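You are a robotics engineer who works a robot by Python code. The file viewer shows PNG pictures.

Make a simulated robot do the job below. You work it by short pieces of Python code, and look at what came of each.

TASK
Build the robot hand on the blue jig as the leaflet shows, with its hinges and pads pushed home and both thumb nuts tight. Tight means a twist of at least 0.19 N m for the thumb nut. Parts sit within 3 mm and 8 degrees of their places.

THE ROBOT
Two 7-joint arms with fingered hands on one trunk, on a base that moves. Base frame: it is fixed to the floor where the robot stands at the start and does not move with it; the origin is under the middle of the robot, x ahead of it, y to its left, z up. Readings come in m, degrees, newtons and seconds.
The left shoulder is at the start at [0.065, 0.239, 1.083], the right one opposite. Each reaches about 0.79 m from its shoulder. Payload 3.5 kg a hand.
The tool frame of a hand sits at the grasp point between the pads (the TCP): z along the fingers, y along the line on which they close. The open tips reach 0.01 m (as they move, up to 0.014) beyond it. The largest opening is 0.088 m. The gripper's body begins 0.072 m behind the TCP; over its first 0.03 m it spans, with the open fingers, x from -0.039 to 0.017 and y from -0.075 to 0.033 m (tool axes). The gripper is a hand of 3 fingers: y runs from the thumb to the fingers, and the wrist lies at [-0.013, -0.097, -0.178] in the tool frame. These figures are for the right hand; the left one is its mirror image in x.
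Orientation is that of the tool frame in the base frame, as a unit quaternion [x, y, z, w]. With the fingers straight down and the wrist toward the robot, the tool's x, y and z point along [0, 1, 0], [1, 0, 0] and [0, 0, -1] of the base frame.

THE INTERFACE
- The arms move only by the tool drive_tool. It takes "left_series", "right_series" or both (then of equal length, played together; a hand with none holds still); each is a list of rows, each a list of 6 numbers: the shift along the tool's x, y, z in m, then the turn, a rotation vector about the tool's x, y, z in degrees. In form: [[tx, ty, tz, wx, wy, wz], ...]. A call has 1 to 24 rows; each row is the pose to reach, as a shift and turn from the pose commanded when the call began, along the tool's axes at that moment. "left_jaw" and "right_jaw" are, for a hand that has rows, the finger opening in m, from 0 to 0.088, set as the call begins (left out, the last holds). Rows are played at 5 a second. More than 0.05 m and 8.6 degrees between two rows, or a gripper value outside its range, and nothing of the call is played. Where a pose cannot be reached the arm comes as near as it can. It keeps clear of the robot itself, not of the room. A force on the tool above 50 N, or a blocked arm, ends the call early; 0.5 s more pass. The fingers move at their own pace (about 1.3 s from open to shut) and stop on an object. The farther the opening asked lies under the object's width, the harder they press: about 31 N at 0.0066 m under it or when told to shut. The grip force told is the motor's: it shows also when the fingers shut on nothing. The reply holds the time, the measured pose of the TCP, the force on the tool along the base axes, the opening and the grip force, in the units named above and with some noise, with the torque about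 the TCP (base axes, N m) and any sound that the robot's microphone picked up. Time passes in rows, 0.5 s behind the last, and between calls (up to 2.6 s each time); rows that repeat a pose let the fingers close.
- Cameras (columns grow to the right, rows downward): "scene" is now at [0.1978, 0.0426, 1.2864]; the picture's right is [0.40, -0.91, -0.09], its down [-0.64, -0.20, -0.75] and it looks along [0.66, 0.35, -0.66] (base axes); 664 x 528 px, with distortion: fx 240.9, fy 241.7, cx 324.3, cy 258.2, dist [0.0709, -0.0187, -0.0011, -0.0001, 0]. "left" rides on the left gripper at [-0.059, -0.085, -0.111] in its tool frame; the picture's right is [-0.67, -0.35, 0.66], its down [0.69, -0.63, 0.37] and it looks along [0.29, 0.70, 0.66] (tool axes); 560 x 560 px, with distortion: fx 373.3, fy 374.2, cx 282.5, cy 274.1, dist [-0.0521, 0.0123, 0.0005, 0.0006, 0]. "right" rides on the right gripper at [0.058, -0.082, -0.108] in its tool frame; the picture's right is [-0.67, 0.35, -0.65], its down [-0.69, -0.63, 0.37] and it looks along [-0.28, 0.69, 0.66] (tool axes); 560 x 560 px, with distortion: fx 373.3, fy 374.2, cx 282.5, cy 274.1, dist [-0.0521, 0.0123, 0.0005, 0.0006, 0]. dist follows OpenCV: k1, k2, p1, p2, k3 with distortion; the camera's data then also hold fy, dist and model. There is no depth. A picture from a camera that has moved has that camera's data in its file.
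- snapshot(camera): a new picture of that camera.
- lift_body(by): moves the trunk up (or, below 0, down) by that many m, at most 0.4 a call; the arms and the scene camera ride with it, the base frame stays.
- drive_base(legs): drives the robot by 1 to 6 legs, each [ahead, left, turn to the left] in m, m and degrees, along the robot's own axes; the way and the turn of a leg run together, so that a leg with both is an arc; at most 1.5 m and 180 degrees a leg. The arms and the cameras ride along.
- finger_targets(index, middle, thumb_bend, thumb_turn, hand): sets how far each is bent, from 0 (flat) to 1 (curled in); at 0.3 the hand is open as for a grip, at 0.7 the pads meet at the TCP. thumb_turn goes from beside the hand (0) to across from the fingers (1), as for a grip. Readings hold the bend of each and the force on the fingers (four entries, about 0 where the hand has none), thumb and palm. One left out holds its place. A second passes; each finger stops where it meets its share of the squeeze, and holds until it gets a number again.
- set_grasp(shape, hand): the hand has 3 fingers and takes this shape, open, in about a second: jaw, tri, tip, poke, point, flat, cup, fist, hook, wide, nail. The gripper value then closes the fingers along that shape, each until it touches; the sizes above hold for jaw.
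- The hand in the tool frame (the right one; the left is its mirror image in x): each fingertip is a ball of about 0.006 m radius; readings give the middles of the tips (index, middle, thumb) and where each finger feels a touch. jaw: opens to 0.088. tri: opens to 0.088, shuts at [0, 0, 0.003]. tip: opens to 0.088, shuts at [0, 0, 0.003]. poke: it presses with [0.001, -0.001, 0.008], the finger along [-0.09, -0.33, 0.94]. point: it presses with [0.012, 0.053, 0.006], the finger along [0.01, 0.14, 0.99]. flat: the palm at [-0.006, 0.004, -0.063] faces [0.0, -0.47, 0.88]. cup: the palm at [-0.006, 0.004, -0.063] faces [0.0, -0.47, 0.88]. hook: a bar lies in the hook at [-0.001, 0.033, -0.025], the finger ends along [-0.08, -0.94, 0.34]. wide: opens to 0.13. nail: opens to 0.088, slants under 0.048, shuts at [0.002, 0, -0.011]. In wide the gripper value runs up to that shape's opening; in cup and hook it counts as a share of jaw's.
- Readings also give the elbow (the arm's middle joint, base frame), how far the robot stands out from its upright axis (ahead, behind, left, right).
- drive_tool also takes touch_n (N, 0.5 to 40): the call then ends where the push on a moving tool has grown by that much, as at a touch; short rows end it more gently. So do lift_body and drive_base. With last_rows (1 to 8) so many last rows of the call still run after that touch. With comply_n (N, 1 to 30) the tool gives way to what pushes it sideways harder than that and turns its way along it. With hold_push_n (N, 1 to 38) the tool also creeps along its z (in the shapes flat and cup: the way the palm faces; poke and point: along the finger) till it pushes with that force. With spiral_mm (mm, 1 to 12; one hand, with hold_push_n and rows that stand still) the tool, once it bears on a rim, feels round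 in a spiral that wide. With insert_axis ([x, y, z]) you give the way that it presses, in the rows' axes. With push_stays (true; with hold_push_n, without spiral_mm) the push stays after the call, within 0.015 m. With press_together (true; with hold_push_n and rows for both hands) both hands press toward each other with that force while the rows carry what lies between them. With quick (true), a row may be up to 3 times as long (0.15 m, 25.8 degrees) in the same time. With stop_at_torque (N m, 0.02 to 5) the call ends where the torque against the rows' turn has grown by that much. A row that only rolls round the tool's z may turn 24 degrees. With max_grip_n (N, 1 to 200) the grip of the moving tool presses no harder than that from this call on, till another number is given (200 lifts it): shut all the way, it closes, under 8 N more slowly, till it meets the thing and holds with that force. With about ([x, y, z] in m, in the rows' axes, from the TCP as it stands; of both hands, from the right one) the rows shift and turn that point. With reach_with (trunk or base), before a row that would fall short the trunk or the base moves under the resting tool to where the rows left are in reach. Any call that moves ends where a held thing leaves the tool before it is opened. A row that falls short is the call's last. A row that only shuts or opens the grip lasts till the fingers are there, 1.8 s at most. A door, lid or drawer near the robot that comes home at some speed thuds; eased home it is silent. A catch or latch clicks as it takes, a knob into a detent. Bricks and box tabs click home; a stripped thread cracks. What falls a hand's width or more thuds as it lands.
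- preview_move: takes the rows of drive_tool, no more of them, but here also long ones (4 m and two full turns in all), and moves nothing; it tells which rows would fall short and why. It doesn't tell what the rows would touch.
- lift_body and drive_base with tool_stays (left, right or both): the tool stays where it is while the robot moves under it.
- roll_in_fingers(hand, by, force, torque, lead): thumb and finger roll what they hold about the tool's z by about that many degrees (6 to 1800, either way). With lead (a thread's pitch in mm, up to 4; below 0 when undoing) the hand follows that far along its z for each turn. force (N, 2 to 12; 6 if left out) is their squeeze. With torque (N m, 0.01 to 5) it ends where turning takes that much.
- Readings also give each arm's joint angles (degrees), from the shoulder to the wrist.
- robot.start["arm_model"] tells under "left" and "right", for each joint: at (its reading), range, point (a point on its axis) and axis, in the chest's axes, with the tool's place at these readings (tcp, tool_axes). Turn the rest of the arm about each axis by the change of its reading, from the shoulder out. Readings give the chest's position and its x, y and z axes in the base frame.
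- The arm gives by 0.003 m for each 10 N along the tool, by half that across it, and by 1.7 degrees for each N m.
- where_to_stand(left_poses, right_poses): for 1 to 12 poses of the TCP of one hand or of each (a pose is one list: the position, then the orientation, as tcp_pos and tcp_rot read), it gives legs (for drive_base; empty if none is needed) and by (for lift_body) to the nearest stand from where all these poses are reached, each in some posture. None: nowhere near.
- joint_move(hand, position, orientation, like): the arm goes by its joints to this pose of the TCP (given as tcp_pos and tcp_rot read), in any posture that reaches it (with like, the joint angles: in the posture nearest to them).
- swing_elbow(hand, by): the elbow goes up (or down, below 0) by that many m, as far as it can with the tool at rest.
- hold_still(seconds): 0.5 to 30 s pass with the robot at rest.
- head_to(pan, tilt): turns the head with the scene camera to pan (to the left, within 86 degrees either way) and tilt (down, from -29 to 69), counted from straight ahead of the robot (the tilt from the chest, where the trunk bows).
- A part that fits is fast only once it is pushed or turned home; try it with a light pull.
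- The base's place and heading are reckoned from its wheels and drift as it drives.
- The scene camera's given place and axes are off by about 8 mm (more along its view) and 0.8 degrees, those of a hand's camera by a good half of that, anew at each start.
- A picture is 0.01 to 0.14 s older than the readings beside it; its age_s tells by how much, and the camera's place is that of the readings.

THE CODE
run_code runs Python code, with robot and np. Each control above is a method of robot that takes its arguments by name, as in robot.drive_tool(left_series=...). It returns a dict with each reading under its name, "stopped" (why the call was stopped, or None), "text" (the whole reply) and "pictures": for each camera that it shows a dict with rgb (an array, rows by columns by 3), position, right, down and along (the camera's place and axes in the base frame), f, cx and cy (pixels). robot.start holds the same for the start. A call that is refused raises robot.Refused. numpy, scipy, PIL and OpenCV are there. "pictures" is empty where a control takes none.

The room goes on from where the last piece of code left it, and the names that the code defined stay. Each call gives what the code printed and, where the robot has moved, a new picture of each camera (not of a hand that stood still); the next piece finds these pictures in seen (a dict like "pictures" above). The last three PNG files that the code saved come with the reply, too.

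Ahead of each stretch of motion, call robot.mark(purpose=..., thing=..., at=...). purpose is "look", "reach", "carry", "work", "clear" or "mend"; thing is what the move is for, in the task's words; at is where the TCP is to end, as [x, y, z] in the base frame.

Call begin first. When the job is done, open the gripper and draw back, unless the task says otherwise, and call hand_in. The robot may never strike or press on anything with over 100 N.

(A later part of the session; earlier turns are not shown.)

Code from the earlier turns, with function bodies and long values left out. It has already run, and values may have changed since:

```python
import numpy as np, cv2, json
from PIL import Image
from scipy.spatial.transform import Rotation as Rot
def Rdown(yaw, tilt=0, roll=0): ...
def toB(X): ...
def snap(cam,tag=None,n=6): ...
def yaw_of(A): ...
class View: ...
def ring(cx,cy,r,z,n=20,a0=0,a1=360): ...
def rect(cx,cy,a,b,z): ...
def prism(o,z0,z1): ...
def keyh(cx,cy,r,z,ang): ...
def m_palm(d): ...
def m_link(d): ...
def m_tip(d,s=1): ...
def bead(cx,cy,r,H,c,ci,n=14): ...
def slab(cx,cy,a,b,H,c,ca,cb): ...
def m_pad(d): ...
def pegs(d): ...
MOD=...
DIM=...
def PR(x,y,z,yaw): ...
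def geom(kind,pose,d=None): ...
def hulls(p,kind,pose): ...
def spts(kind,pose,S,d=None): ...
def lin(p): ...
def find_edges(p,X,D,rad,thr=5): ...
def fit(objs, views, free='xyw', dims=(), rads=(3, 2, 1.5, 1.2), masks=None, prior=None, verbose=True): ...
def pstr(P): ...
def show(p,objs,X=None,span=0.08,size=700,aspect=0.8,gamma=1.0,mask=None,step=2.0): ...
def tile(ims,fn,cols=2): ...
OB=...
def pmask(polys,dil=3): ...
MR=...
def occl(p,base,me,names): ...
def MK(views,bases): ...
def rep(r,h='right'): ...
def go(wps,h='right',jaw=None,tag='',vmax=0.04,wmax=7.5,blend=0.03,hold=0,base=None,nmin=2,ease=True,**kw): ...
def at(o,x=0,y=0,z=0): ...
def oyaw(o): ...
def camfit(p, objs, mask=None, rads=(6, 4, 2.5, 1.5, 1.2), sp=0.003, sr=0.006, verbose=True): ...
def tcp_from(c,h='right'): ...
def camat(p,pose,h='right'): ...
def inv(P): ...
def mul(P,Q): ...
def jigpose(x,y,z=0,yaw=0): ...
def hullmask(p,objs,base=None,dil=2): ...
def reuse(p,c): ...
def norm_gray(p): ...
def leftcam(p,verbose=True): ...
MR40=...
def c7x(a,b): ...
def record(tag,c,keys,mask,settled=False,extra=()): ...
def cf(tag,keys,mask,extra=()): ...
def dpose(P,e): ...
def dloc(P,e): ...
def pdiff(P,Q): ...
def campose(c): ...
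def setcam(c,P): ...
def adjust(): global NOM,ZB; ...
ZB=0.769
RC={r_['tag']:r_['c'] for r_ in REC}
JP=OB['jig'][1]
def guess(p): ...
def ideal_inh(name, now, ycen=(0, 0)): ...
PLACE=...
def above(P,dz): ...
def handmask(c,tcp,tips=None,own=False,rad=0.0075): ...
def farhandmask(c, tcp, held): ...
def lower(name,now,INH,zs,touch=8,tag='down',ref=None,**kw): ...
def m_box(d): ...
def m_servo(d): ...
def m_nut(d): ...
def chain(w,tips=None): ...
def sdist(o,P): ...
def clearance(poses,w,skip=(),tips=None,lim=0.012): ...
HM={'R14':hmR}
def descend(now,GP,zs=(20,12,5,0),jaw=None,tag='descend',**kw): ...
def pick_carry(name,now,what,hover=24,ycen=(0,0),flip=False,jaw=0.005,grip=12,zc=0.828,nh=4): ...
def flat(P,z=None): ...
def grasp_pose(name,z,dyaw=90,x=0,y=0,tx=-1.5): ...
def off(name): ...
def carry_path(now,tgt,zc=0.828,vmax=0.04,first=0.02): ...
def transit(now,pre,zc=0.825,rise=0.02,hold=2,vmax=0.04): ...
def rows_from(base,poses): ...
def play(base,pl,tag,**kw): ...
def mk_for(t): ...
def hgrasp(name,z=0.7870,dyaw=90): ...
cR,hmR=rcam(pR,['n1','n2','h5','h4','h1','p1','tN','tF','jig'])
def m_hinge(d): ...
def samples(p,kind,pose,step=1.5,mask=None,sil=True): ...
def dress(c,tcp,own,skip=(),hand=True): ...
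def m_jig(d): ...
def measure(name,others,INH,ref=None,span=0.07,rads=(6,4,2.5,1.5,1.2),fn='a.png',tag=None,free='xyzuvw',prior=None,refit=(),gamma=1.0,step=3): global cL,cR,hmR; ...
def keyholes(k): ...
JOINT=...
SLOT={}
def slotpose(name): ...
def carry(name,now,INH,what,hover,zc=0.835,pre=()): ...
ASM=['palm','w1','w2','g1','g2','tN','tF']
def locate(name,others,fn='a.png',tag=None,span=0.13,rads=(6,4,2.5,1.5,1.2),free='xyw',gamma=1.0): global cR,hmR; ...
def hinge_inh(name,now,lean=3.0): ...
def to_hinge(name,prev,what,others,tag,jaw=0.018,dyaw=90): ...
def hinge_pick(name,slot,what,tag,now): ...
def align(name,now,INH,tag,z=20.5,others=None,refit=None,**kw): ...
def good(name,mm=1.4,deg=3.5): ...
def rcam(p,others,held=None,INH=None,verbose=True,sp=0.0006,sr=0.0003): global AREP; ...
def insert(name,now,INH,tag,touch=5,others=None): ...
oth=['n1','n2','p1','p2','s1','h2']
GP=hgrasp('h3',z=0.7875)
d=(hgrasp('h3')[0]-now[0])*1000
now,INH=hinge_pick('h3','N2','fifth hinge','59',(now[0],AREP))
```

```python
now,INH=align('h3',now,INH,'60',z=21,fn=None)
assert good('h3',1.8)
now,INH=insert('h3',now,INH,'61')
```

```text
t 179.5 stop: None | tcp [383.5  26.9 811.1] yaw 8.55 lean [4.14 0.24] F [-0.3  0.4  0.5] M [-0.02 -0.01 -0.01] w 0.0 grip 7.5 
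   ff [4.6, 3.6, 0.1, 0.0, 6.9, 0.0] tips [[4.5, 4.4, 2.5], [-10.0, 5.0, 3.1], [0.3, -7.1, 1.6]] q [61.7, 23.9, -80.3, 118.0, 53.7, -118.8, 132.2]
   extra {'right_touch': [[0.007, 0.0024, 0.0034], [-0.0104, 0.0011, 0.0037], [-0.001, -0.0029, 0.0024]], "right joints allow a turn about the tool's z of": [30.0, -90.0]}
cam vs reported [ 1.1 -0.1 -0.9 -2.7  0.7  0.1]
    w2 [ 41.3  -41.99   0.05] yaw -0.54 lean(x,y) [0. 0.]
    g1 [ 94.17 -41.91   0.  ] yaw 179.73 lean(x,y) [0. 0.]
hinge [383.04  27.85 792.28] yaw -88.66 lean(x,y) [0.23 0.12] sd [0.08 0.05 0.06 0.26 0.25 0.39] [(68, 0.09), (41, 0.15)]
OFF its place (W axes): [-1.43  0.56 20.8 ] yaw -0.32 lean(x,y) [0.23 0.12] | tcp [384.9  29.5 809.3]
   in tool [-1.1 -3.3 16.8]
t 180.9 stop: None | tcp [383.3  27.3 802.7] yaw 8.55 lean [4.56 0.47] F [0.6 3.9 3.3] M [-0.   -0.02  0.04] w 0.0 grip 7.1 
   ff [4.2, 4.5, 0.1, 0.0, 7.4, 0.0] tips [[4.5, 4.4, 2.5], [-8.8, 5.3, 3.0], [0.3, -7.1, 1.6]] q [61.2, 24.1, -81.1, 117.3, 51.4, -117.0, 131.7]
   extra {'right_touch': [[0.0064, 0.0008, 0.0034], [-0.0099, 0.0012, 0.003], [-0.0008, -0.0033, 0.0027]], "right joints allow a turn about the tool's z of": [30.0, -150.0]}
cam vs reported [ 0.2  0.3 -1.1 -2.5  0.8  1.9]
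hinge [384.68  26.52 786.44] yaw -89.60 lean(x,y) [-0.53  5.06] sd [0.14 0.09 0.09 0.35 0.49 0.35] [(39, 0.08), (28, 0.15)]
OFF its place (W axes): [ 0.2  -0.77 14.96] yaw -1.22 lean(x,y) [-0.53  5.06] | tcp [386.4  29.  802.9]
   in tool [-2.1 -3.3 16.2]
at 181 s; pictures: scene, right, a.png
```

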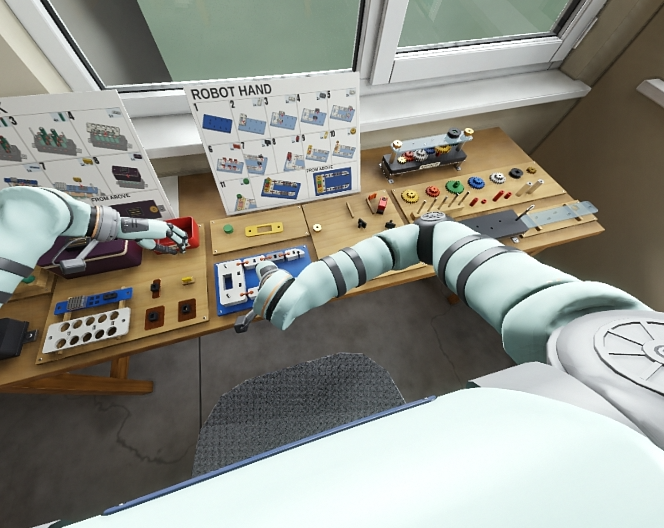

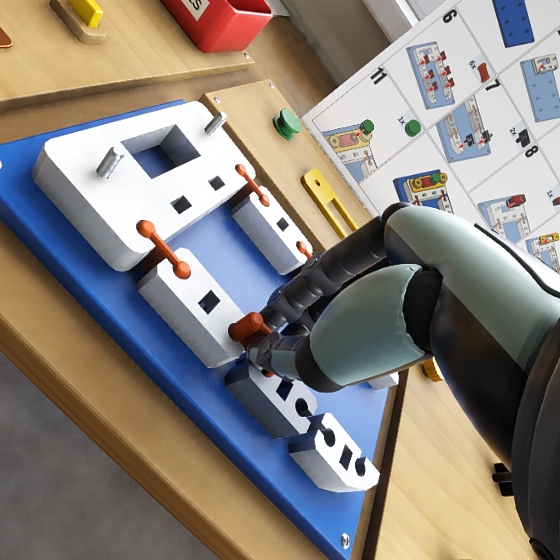

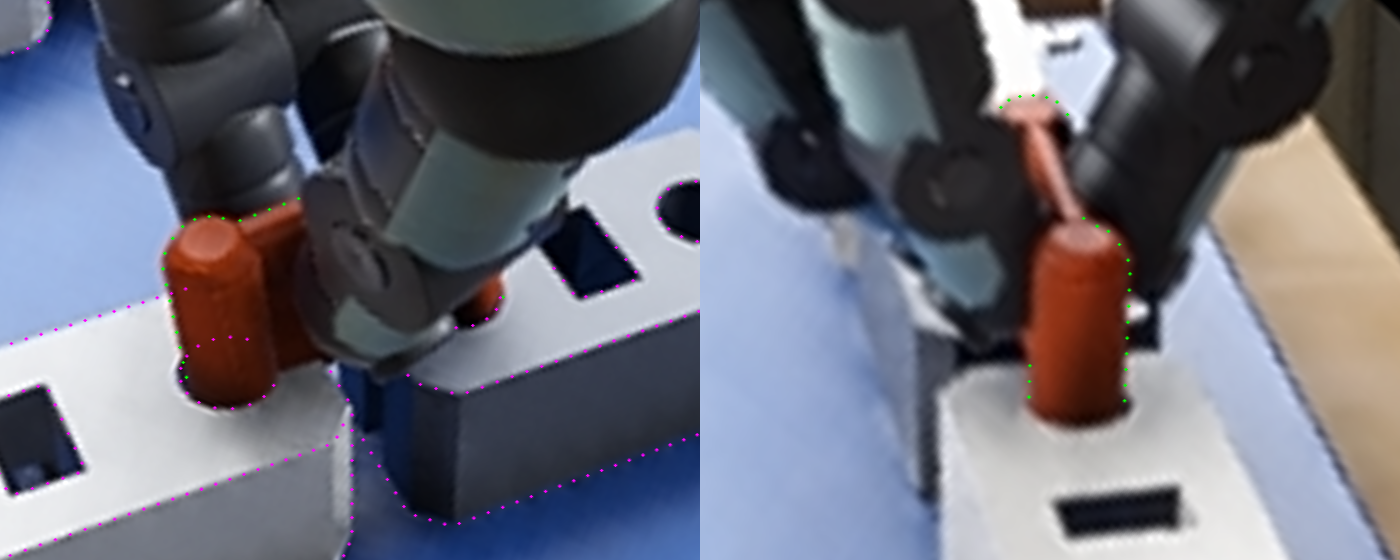

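```python
robot.mark(purpose='mend',thing='fifth hinge',at=list(toB(now[0]-[0,0,0.003])))
base=(now[0]+[0,-0.0006,-0.001],now[1]); ref=(PLACE['h3'][0]+[0,0.0003,0],PLACE['h3'][1])
r,last=lower('h3',base,INH,[16.2,16,14.8,13.5,12.4],touch=6,ref=ref)
now,INH=measure('h3',ASM,INH,tag='62',rads=(3,2,1.5),span=0.06)
```

```text
t 182.3 stop: None | tcp [383.5  27.  801.1] yaw 9.51 lean [3.96 5.63] F [ 0.5 -0.8  1.2] M [-0.01  0.   -0.02] w 0.0 grip 7.3 
   ff [5.2, 4.1, 0.1, 0.1, 7.7, 0.0] tips [[4.5, 4.4, 2.5], [-10.4, 5.2, 3.6], [-1.5, -6.2, 1.5]] q [61.2, 27.4, -82.5, 119.0, 45.8, -107.6, 130.2]
   extra {'right_touch': [[0.0073, 0.0026, 0.0032], [-0.0104, 0.0012, 0.0024], [-0.0013, -0.0027, 0.0029]], "right joints allow a turn about the tool's z of": [50.0, -180.0]}
cam vs reported [ 1.8 -0.9 -0.4  3.   1.7  4.5]
hinge [384.19  28.19 783.77] yaw -85.10 lean(x,y) [ 0.19 -5.04] sd [0.24 0.11 0.09 0.41 0.69 0.77] [(37, 0.08), (21, 0.24)]
OFF its place (W axes): [-0.29  0.9  12.29] yaw 3.22 lean(x,y) [ 0.19 -5.04] | tcp [386.2  28.6 800.5]
   in tool [-1.4 -3.4 16.4]
at 182 s; pictures: scene, right, a.png
```

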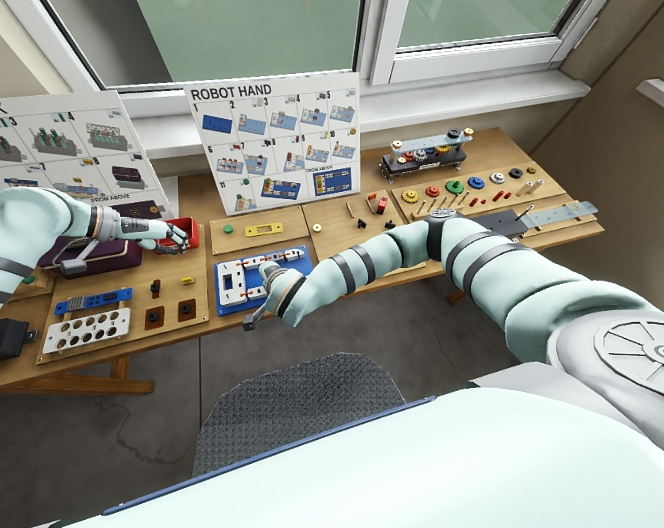

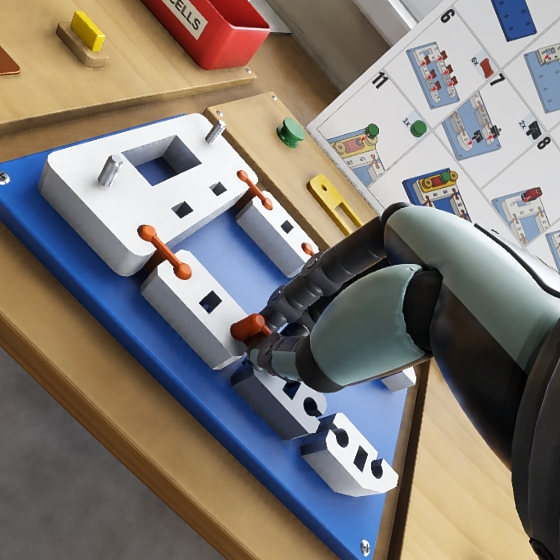

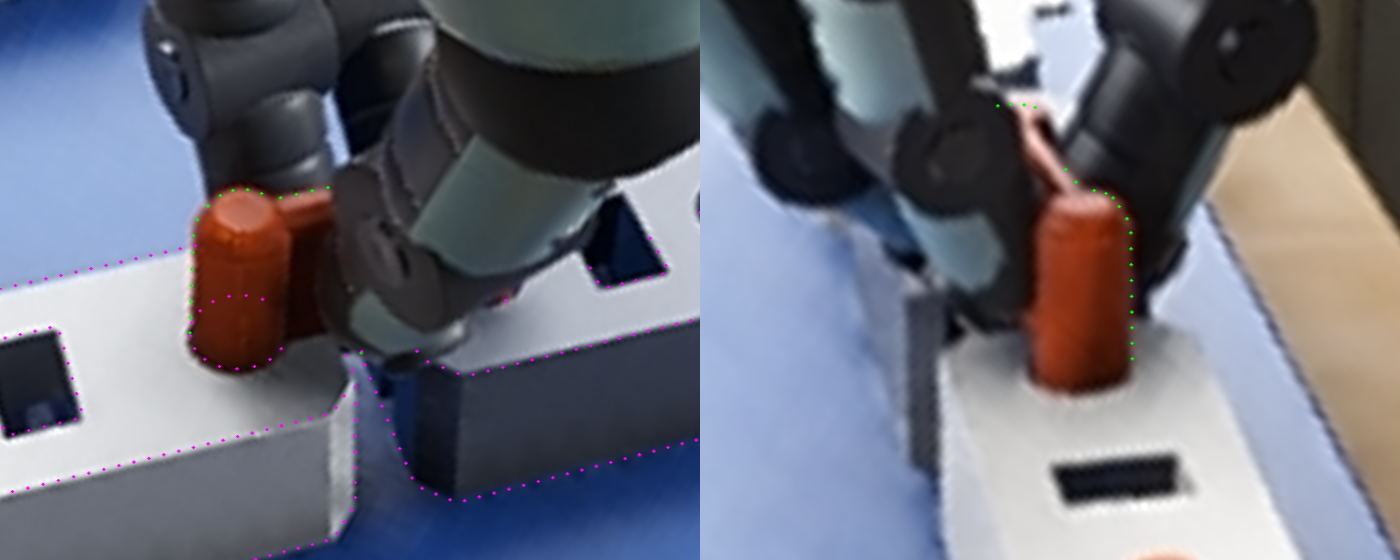

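```python
now=(now[0],AREP)
def m_servo(d):
    body=np.vstack([rect(0,0,d['l']-2*d['c'],d['w']-2*d['c'],0),rect(0,0,d['l'],d['w'],d['c']),rect(0,0,d['l'],d['w'],d['H']-0.7),rect(0,0,d['l']-1.4,d['w']-1.4,d['H'])])
    return [body,prism(rect(0,0,d['fl'],d['fw'],0),d['f0'],d['f1']),np.vstack([ring(d['sx'],0,d['br'],d['H'],12),ring(d['sx'],0,d['br'],d['H']+d['bh'],12)]),np.vstack([ring(d['sx'],0,d['sr'],d['H'],10),ring(d['sx'],0,d['sr'],d['sh']-1.2,10),ring(d['sx'],0,d['sr']-1,d['sh'],10)])],[]
MOD['servo']=m_servo; DIM['servo'].update(w=20,l=40,fw=19,c=1.0,fl=54,sr=2.8,br=6.5,bh=2,sh=43,H=34,sx=10)
OB['servo'][1]=PR(0.5702,-0.3355,ZB,-32)
VV=[{k:v for k,v in RC[t].items() if k not in('solids',)} for t in('R14','R15','R57','R58','R10','L3','R1')]; MM=[HM['R14'],HM['R15'],HM['R57'],HM['R58'],MR40,None,MR]
fit([OB['servo']],VV,'xyw',[('servo',k) for k in DIM['servo']],masks=MM,rads=(6,4,3,2,1.5,1.2))
tile([show(VV[i],[OB['servo']],X=at(OB['servo'],0,0,20),span=0.09,size=600,aspect=0.9,gamma=0.7,step=3) for i in(1,3,5)],'a.png',3)
GP=hgrasp('h2'); print(clearance([GP,above(GP,10),above(GP,20)],0.014))
```

```text
servo [ 569.35 -334.85  769.01] yaw -31.88 lean(x,y) [0. 0.] sd [0.02 0.01 0.03] [(270, 0.12), (319, 0.18), (250, 0.3), (258, 0.18), (84, 0.87), (71, 0.43), (56, 0.44)]
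{'servo.l': 39.58, 'servo.w': 19.69, 'servo.H': 35.23, 'servo.fl': 53.46, 'servo.f0': 19.75, 'servo.f1': 21.65, 'servo.sx': 12.43, 'servo.br': 6.69, 'servo.bh': 1.37, 'servo.sr': 3.89, 'servo.sh': 41.21, 'servo.fw': 18.05, 'servo.c': 2.81}
{'h2': 4.2, 's2': 5.0, 'servo': 1.7}
at 182 s; pictures: a.png
```

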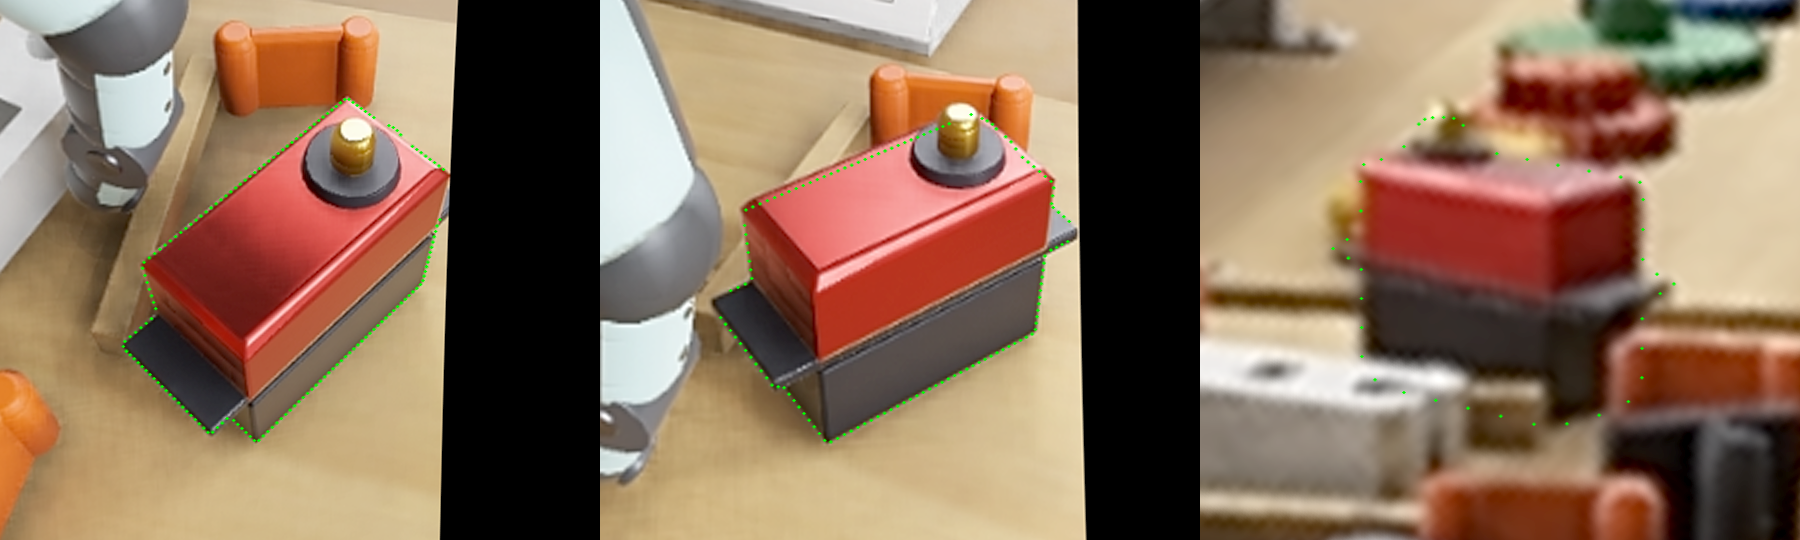

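```python
OB['h3'][1]=above(PLACE['h3'],12)
def g2pose(z=0.7875):
    A=Rdown(oyaw(OB['h2'])+90,-2,-8); A0=Rdown(oyaw(OB['h2'])+90); return (np.r_[at(OB['h2'])[:2],z]+A0[:,0]*0.0025+A0[:,1]*0.0016,A)
GP=g2pose(); print(clearance([GP,above(GP,10),above(GP,20)],0.015))
pl=transit(now,above(GP,22),zc=0.835); print(len(pl),clearance(pl[3:],0.015))
robot.mark(purpose='reach',thing='sixth hinge',at=list(toB(GP[0])))
play(now,pl,'to h2',right_jaw=0.015); OB['h3'][1]=above(PLACE['h3'],0.5)
now=locate('h2',['s1','s2','p1','servo','n2'],tag='63',span=0.12); RC['R63']=cR; HM['R63']=hmR
cL=leftcam(snap('left','L63'),False); View(cL,[0.425,0.03,0.79],0.14,900,0.55).save('b.png');
```

```text
{'h2': 4.4, 's2': 5.9, 'servo': 4.6}
17 {'h2': 11.1, 'servo': 9.1}
t 187.7 stop: None | tcp [ 617.  -322.3  807.7] yaw 16.02 lean [ 0.22 -8.08] F [ 0.3  0.4 -0.3] M [-0.02  0.    0.01] w 0.0144 grip 0.0 
   ff [0.0, 0.1, 0.1, 0.0, 0.1, 0.0] tips [[5.2, 14.6, 3.1], [-9.4, 12.9, 4.1], [-0.7, -14.6, 3.0]] q [68.8, 63.5, -79.7, 80.0, 72.0, -42.2, 40.8]
   extra {"right joints allow a turn about the tool's z of": [120.0, 0.0]}
cam vs reported [-1.   1.6  0.1 -3.1  0.1 -0.3]
hinge [ 617.31 -323.8   769.01] yaw -75.35 lean(x,y) [0. 0.] sd [0.05 0.07 0.26] [(69, 0.17)]
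moved [ 0.2 -0.3  0. ] tcp [ 616.6 -320.   808.5] yaw 15.99 lean [ 0.17 -8.27] | part in tool [ 1.7  1.1 39.6] dyaw -91.33
at 188 s; pictures: scene, right, a.png, b.png
```

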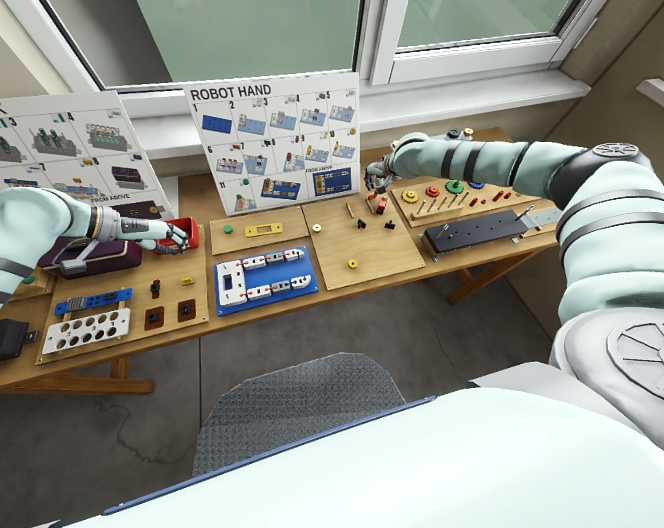

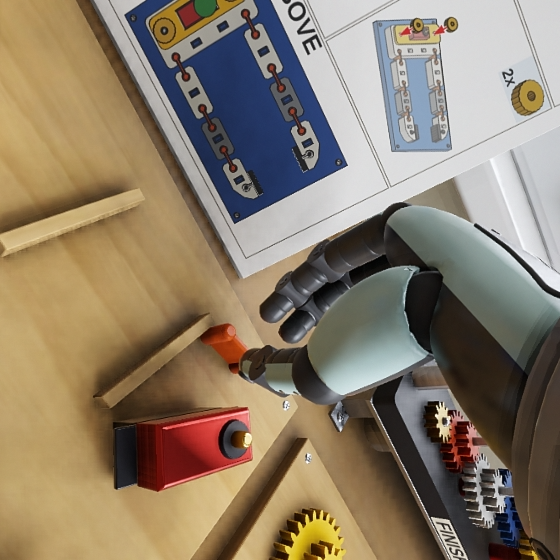

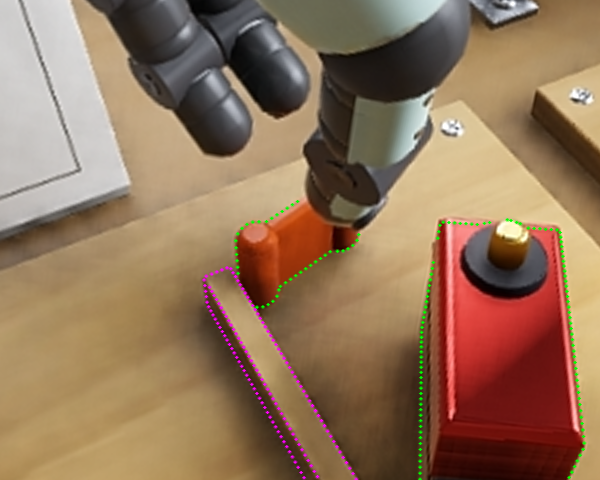

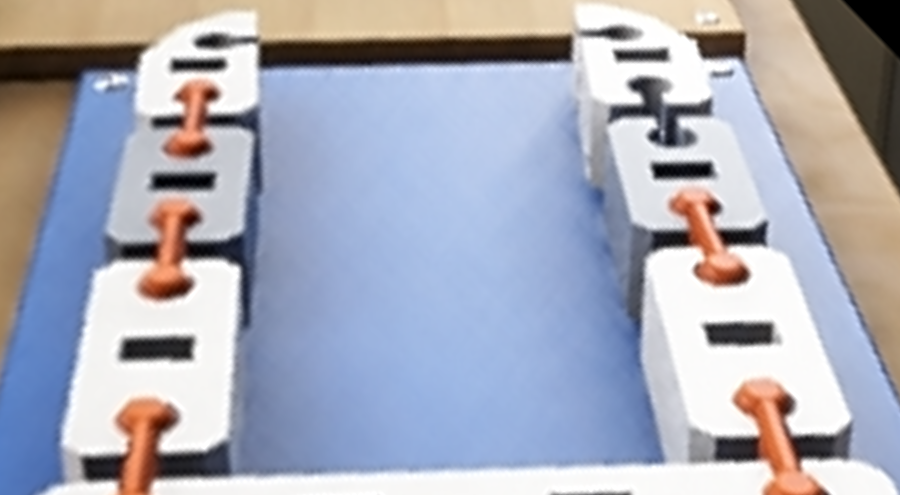

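```python
OB['h2'][1]=PR(*OB['h2'][1][0],-74.8)
GP=g2pose(0.7872)
r=descend(now,GP,zs=(15,8,3,0))
now=locate('h2',['s1','s2','servo'],tag='64',free='xy',span=0.1,fn='b.png'); RC['R64']=cR; HM['R64']=hmR
G2=g2pose(0.7870); d=(G2[0]-now[0])*1000; print('to go',d.round(1)); assert np.linalg.norm(d)<3
now=(now[0],AREP); G2=(G2[0],AREP)
I=mul(inv(G2),OB['h2'][1]); Rm=Rot.from_euler('x',2.0,degrees=True).as_matrix()@Rot.from_euler('y',8,degrees=True).as_matrix()@np.diag([-1,1,-1.]); print(I)
INH=(np.array([I[0][0],-0.0025,I[0][2]]),Rm); print(INH)
SLOT['h2']='N3'; PLACE['h2']=slotpose('h2'); print(pstr(mul(inv(JP),PLACE['h2'])))
play(now,carry('h2',G2,INH,'sixth hinge',25,pre=[G2]*5,zc=0.838),'carry h2',right_jaw=0.0,max_grip_n=7.5)
now,INH=measure('h2',ASM,INH,tag='65',refit=['g1','tN'])
```

```text
t 189.0 stop: None | tcp [ 617.5 -324.6  785.9] yaw 15.08 lean [-0.   -8.08] F [-0.2 -0.1  0.4] M [-0.01 -0.03  0.02] w 0.0144 grip 0.0 
   ff [0.0, 0.1, 0.0, 0.0, 0.1, 0.0] tips [[5.2, 14.6, 3.1], [-9.4, 12.9, 4.1], [-0.7, -14.6, 3.0]] q [66.9, 61.0, -79.7, 76.6, 69.7, -40.4, 41.3]
   extra {"right joints allow a turn about the tool's z of": [110.0, 0.0]}
cam vs reported [-1.1  1.2  0.6 -5.3 -0.3 -1. ]
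hinge [ 617.14 -323.59  769.01] yaw -74.80 lean(x,y) [0. 0.] sd [0.06 0.08] [(60, 0.22)]
moved [-0.2  0.2  0. ] tcp [ 618.8 -321.4  786.7] yaw 14.98 lean [-0.   -8.33] | part in tool [ 0.9 -1.5 17.8] dyaw -89.78
to go [-0.8  0.7  0.3]
(array([-0.    , -0.0009,  0.0182]), array([[-0.9908, -0.0024, -0.1351],
       [ 0.0026,  0.9993, -0.0369],
       [ 0.1351, -0.0369, -0.9901]]))
(array([-0.    , -0.0025,  0.0182]), array([[-0.9903,  0.    , -0.1392],
       [-0.0049,  0.9994,  0.0346],
       [ 0.1391,  0.0349, -0.9897]]))
[118.12 -41.74   0.  ] yaw 1.21 lean(x,y) [0. 0.]
target [ 0.3872 -0.0179  0.8146] 2.3382859355220194 [ 2.2847 -7.8922]
t 194.0 stop: None | tcp [384.7 -18.5 816.6] yaw 2.21 lean [ 2.4  -7.94] F [ 0.1 -0.2 -0.3] M [0.03 0.02 0.01] w 0.0001 grip 7.1 
   ff [4.9, 3.8, 0.0, 0.1, 7.6, 0.1] tips [[5.2, 6.0, 2.5], [-8.8, 4.3, 3.5], [0.6, -6.1, 2.6]] q [70.4, 27.3, -86.2, 120.0, 70.7, -129.3, 147.3]
   extra {'right_touch': [[0.0068, 0.0035, 0.0027], [-0.0105, 0.0015, 0.0028], [0.0017, -0.0021, 0.0034]], "right joints allow a turn about the tool's z of": [10.0, -90.0]}
cam vs reported [ 1.1 -0.2  1.1  0.2  2.7  2. ]
    g1 [ 94.13 -41.85   0.  ] yaw 179.38 lean(x,y) [0. 0.]
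    tN [143.31 -41.56   0.  ] yaw -2.65 lean(x,y) [0. 0.]
hinge [386.45 -17.22 797.89] yaw -95.80 lean(x,y) [-2.28 -1.65] sd [0.07 0.07 0.08 0.33 0.26 0.31] [(72, 0.11), (35, 0.19)]
OFF its place (W axes): [ 0.7   3.46 26.41] yaw -9.49 lean(x,y) [-2.28 -1.65] | tcp [387.1 -16.8 815.1]
   in tool [ 2.1 -1.2 17. ]
at 194 s; pictures: scene, right, b.png, a.png
```

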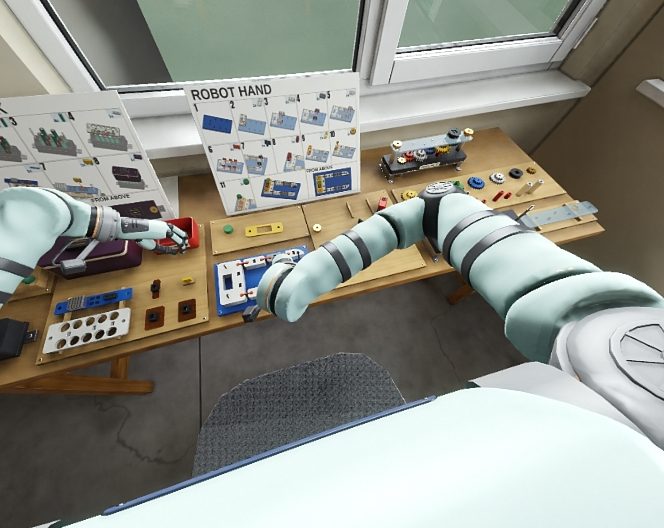

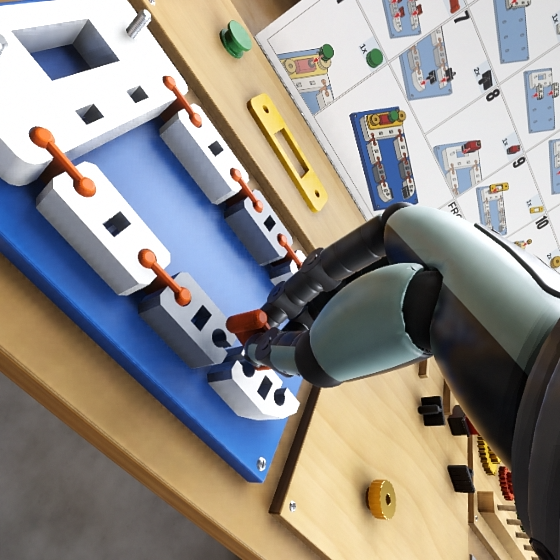

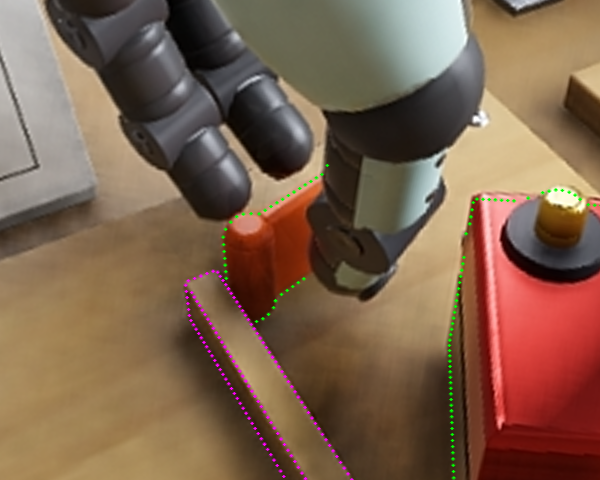

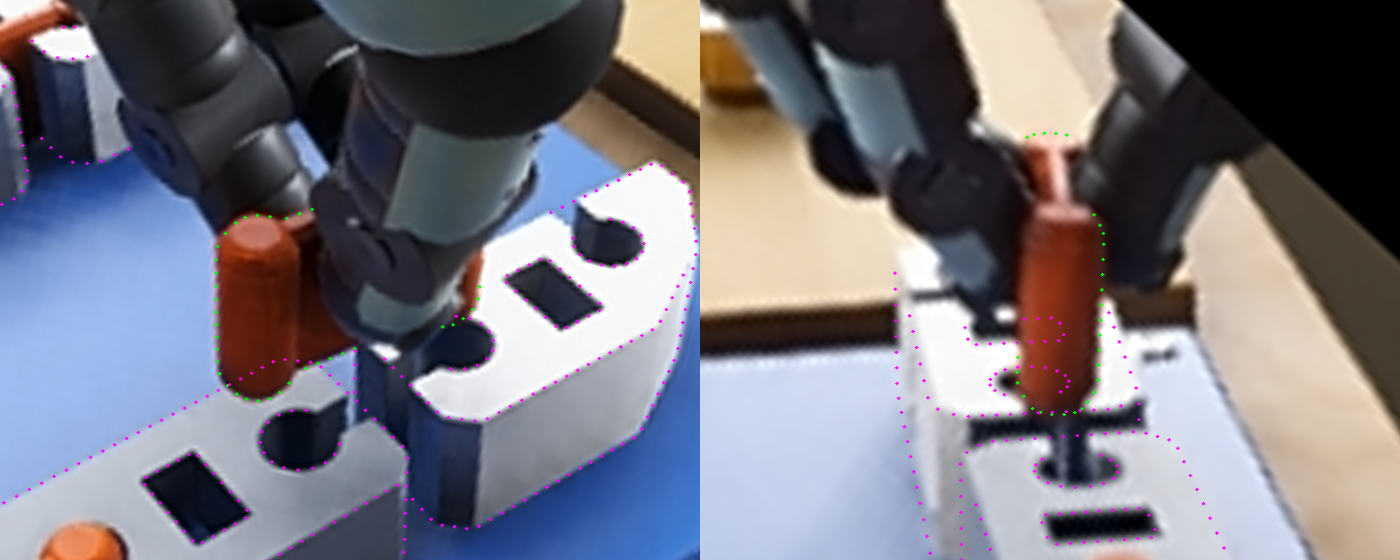

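```python
_slot0=slotpose
def slotpose(name):
    if SLOT[name] not in JOINT: return padpose(name)
    P=_slot0(name); x,y,a,b=JOINT[SLOT[name]]; y0=oyaw(P)
    ly=np.mean([((oyaw(OB[k])-y0+90)%180-90) for k in(a,b)])
    return PR(*P[0],y0+0.45*ly)
PLACE['h2']=slotpose('h2'); print(pstr(mul(inv(JP),PLACE['h2'])))
now,INH=align('h2',now,INH,'66',z=21,fn='b.png')
assert good('h2',1.5)
now,INH=insert('h2',now,INH,'67')
```

```text
[118.22 -41.45   0.  ] yaw 0.79 lean(x,y) [0. 0.]
t 195.1 stop: None | tcp [386.  -22.2 809.5] yaw 9.91 lean [ 1.61 -9.01] F [-0.5  0.1 -0.1] M [-0.03  0.01  0.02] w 0.0001 grip 5.4 
   ff [5.3, 4.0, 0.0, 0.1, 7.6, 0.1] tips [[5.2, 6.0, 2.5], [-10.4, 5.6, 4.1], [0.8, -6.0, 2.1]] q [71.2, 29.8, -87.6, 120.5, 65.3, -119.3, 134.9]
   extra {'right_touch': [[0.0079, 0.0041, 0.0018], [-0.0099, 0.0016, 0.0037], [-0.0001, -0.0023, 0.0023]], "right joints allow a turn about the tool's z of": [20.0, -320.0]}
cam vs reported [ 1.7  0.7  0.1 -2.6  1.7  0.6]
    g1 [ 94.17 -41.81   0.  ] yaw 179.34 lean(x,y) [0. 0.]
    tN [143.42 -41.49   0.  ] yaw -2.59 lean(x,y) [0. 0.]
hinge [387.05 -20.72 792.24] yaw -87.28 lean(x,y) [ 0.37 -1.15] sd [0.07 0.07 0.08 0.3  0.28 0.32] [(74, 0.16), (39, 0.22)]
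OFF its place (W axes): [ 1.26  0.05 20.76] yaw 1.06 lean(x,y) [ 0.37 -1.15] | tcp [388.2 -19.8 809.4]
   in tool [ 2.1 -1.2 17.1]
t 197.0 stop: stopped in row 5 (right hand): the force on the tool changed by as much as was asked; the commanded pose now lies on the row's line, as far along as the tool got | tcp [385.1 -21.3 802.8] yaw 8.78 lean [  1.55 -10.56] F [-0.1  1.   0.1] M [0.   0.01 0.01] w 0.0001 grip 8.3 
   ff [4.6, 3.6, 0.0, 0.0, 7.6, 0.1] tips [[5.2, 6.0, 2.5], [-9.3, 6.1, 4.4], [0.5, -6.5, 0.9]] q [70.7, 28.2, -88.2, 118.8, 66.2, -121.6, 136.5]
   extra {'right_touch': [[0.0056, 0.0034, 0.0033], [-0.0091, 0.0023, 0.0045], [0.0004, -0.0021, 0.0024]], "right joints allow a turn about the tool's z of": [20.0, -330.0], 'stopped in row 5 (right hand)': "the force on the tool changed by as much as was asked; the commanded pose now lies on the row's line, as far along as the tool got"}
cam vs reported [ 1.4 -0.3 -0.  -1.4  5.2  4.2]
hinge [385.53 -21.4  786.03] yaw -89.19 lean(x,y) [4.41 1.47] sd [0.11 0.1  0.09 0.4  0.46 0.38] [(44, 0.11), (26, 0.23)]
OFF its place (W axes): [-0.25 -0.64 14.55] yaw -0.98 lean(x,y) [4.41 1.47] | tcp [387.4 -19.7 802.8]
   in tool [ 1.8 -2.  16.7]
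at 197 s; pictures: scene, right, b.png, a.png
```

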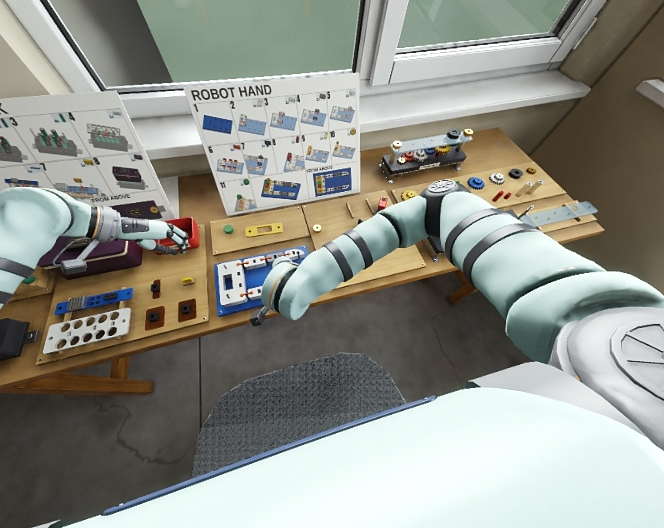

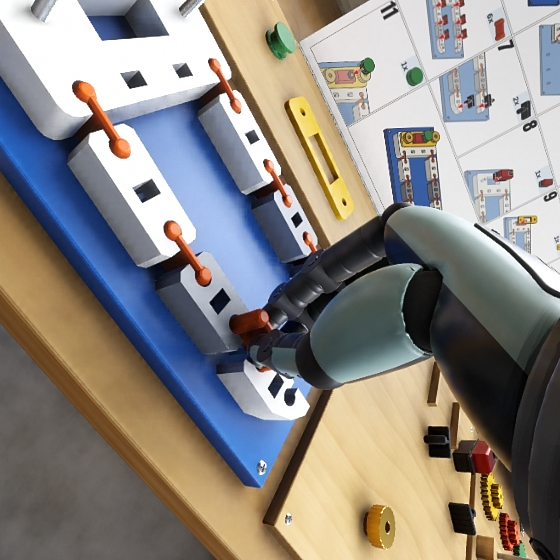

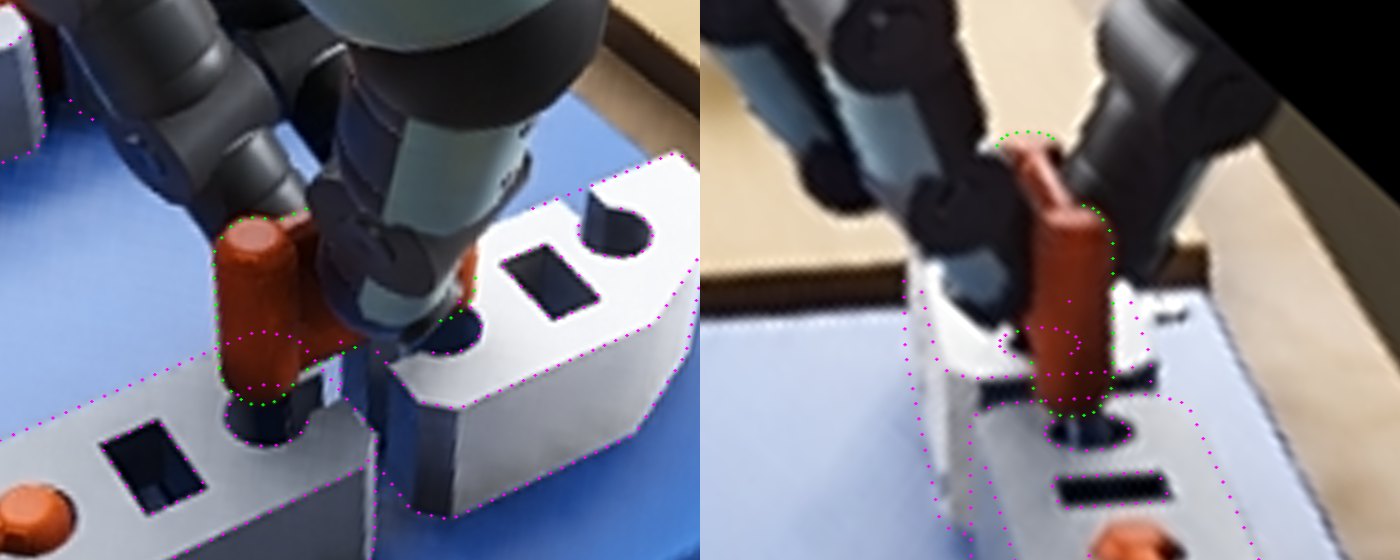

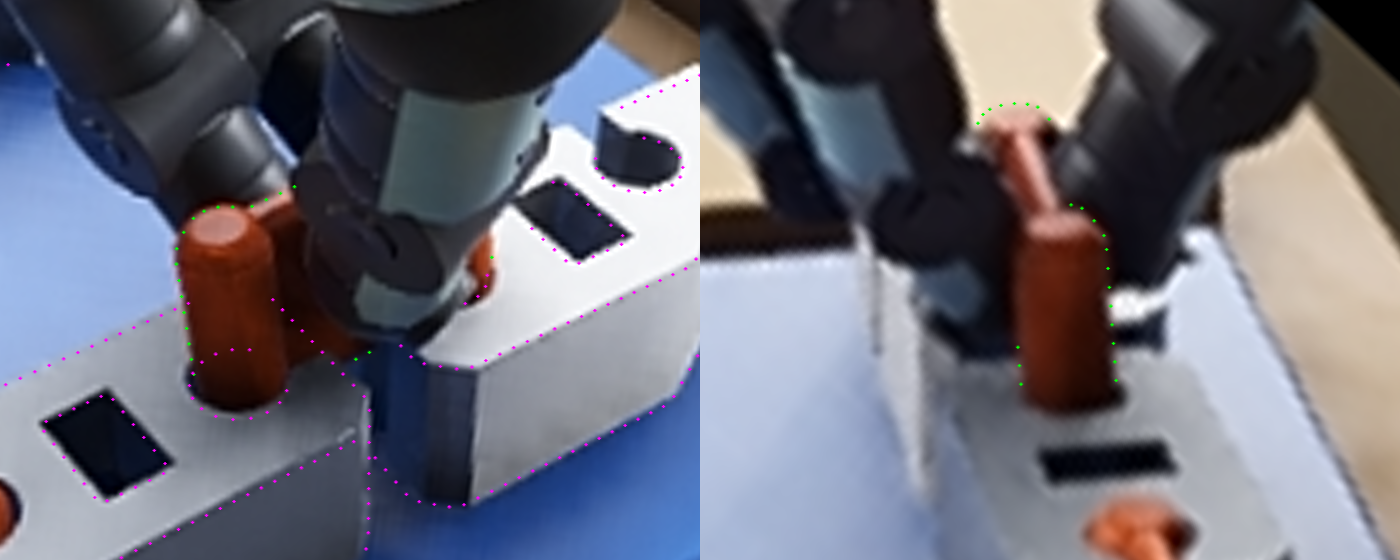

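```python
pl=[(now[0]+np.array(d)*1e-3,now[1]) for d in([-0.7,0.2,0],[-1.0,0.2,-0.8],[-1.0,0.2,-1.8],[-1.0,0.2,-2.6])]
r=play(now,pl,'h2 further',touch_n=7)
now,INH=measure('h2',ASM,INH,tag='68',rads=(3,2,1.5),span=0.06)
```

```text
t 198.2 stop: None | tcp [384.6 -21.4 801. ] yaw 8.80 lean [  1.71 -10.56] F [-0.   3.1  2.3] M [ 0.02 -0.03  0.01] w 0.0001 grip 7.5 
   ff [4.7, 4.5, 0.1, 0.0, 8.1, 0.0] tips [[5.2, 6.0, 2.5], [-9.1, 5.7, 4.2], [0.6, -5.6, 2.1]] q [70.5, 28.3, -88.4, 118.9, 65.8, -121.6, 136.6]
   extra {'right_touch': [[0.0065, 0.0029, 0.0025], [-0.0091, 0.0013, 0.0033], [0.0001, -0.0016, 0.0036]], "right joints allow a turn about the tool's z of": [20.0, -330.0]}
cam vs reported [ 0.6  0.5  0.7 -1.   4.4  4.6]
hinge [385.39 -21.28 784.12] yaw -91.75 lean(x,y) [-0.1   1.54] sd [0.21 0.12 0.1  0.38 0.84 0.39] [(35, 0.12), (23, 0.13)]
OFF its place (W axes): [-0.39 -0.52 12.63] yaw -3.42 lean(x,y) [-0.1   1.54] | tcp [386.4 -20.1 800.9]
   in tool [ 2.2 -1.1 16.6]
at 198 s; pictures: scene, a.png
```

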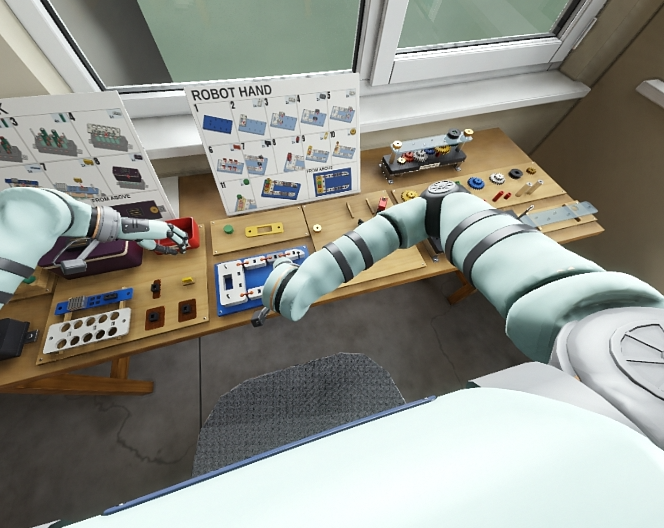

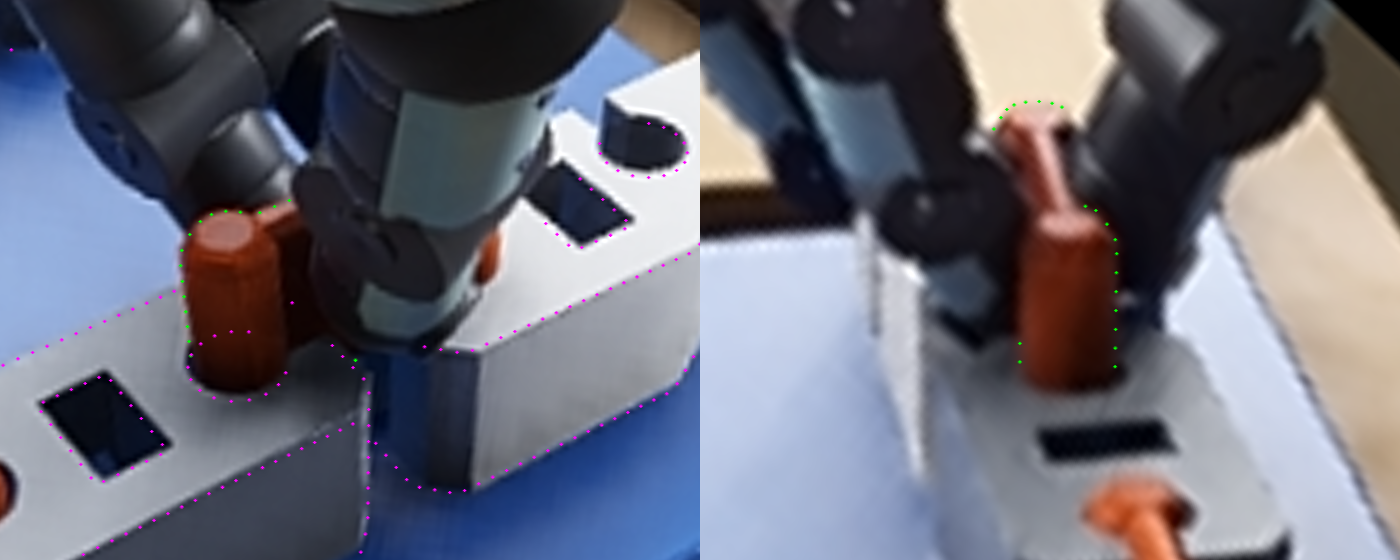

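```python
import inspect
print(ASM); print({k:pstr(v[1]) for k,v in OB.items()})
```

```text
['palm', 'w1', 'w2', 'g1', 'g2', 'tN', 'tF']
{'palm': '[425.52  98.09 771.48] yaw -89.18 lean(x,y) [0. 0.]', 'w1': '[467.95  57.66 771.48] yaw -89.15 lean(x,y) [0. 0.]', 'w2': '[384.06  56.23 771.54] yaw -89.69 lean(x,y) [0. 0.]', 'g1': '[385.03   3.36 771.48] yaw 90.18 lean(x,y) [0. 0.]', 'g2': '[468.93   4.67 771.48] yaw -89.15 lean(x,y) [0. 0.]', 'tN': '[386.07 -45.88 771.48] yaw -91.74 lean(x,y) [0. 0.]', 'tF': '[469.45 -44.23 771.48] yaw -89.15 lean(x,y) [0. 0.]', 'jig': '[425.44  98.14 771.48] yaw -89.15 lean(x,y) [0. 0.]', 'h1': '[469.18 -19.28 771.98] yaw -89.68 lean(x,y) [ 0. -0.]', 'h2': '[385.39 -21.28 784.12] yaw -91.75 lean(x,y) [-0.1   1.54]', 'h3': '[384.48  27.29 771.98] yaw -88.34 lean(x,y) [ 0. -0.]', 'h4': '[383.65  85.62 771.98] yaw -89.42 lean(x,y) [ 0. -0.]', 'h5': '[468.75  28.52 771.98] yaw -89.36 lean(x,y) [ 0. -0.]', 'h6': '[467.5   86.69 771.98] yaw -89.47 lean(x,y) [ 0. -0.]', 'p1': '[ 520.07 -247.71  769.01] yaw -150.25 lean(x,y) [0. 0.]', 'p2': '[ 509.16 -339.89  769.01] yaw 61.47 lean(x,y) [0. 0.]', 's1': '[ 586.43 -241.04  769.01] yaw 0.84 lean(x,y) [0. 0.]', 's2': '[ 587.69 -306.01  769.01] yaw 0.73 lean(x,y) [0. 0.]', 'n1': '[ 404.62 -189.51  769.01] yaw 0.00 lean(x,y) [0. 0.]', 'n2': '[ 538.98 -125.77  769.01] yaw 0.00 lean(x,y) [0. 0.]', 'servo': '[ 569.35 -334.85  769.01] yaw -31.88 lean(x,y) [0. 0.]'}
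at 198 s; pictures: none, as the robot has not moved
```

```python
pS=snap('scene','S69',10); pR=snap('right','R69',10); pL=snap('left','L69',10)
Image.fromarray(cv2.resize(pS['rgb'],None,fx=2,fy=2,interpolation=cv2.INTER_CUBIC)).save('a.png')
tile([cv2.resize(p['rgb'],None,fx=1.5,fy=1.5,interpolation=cv2.INTER_CUBIC) for p in (pR,pL)],'b.png')
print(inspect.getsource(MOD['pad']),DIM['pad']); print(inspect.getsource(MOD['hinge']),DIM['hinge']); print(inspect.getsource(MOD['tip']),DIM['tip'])
import glob; print(glob.glob('*.png'))
```

```text
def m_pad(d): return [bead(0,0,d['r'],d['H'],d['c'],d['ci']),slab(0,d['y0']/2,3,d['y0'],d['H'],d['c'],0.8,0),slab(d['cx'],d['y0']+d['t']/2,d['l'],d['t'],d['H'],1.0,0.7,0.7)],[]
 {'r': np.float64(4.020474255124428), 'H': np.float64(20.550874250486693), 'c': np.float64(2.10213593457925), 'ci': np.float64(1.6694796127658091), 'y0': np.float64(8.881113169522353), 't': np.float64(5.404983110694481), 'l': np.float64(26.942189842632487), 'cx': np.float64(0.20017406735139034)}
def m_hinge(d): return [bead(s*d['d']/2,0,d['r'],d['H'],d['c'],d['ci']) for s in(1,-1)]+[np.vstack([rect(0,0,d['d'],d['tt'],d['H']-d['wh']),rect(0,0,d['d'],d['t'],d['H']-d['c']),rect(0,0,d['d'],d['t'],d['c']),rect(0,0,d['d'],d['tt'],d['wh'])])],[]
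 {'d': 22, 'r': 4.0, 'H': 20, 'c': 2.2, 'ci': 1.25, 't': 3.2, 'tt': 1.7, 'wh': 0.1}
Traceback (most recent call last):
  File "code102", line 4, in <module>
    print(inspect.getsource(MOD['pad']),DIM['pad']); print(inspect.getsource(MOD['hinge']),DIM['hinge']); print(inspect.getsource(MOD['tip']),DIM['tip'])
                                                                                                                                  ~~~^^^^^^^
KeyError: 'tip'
at 198 s; pictures: a.png, b.png
```

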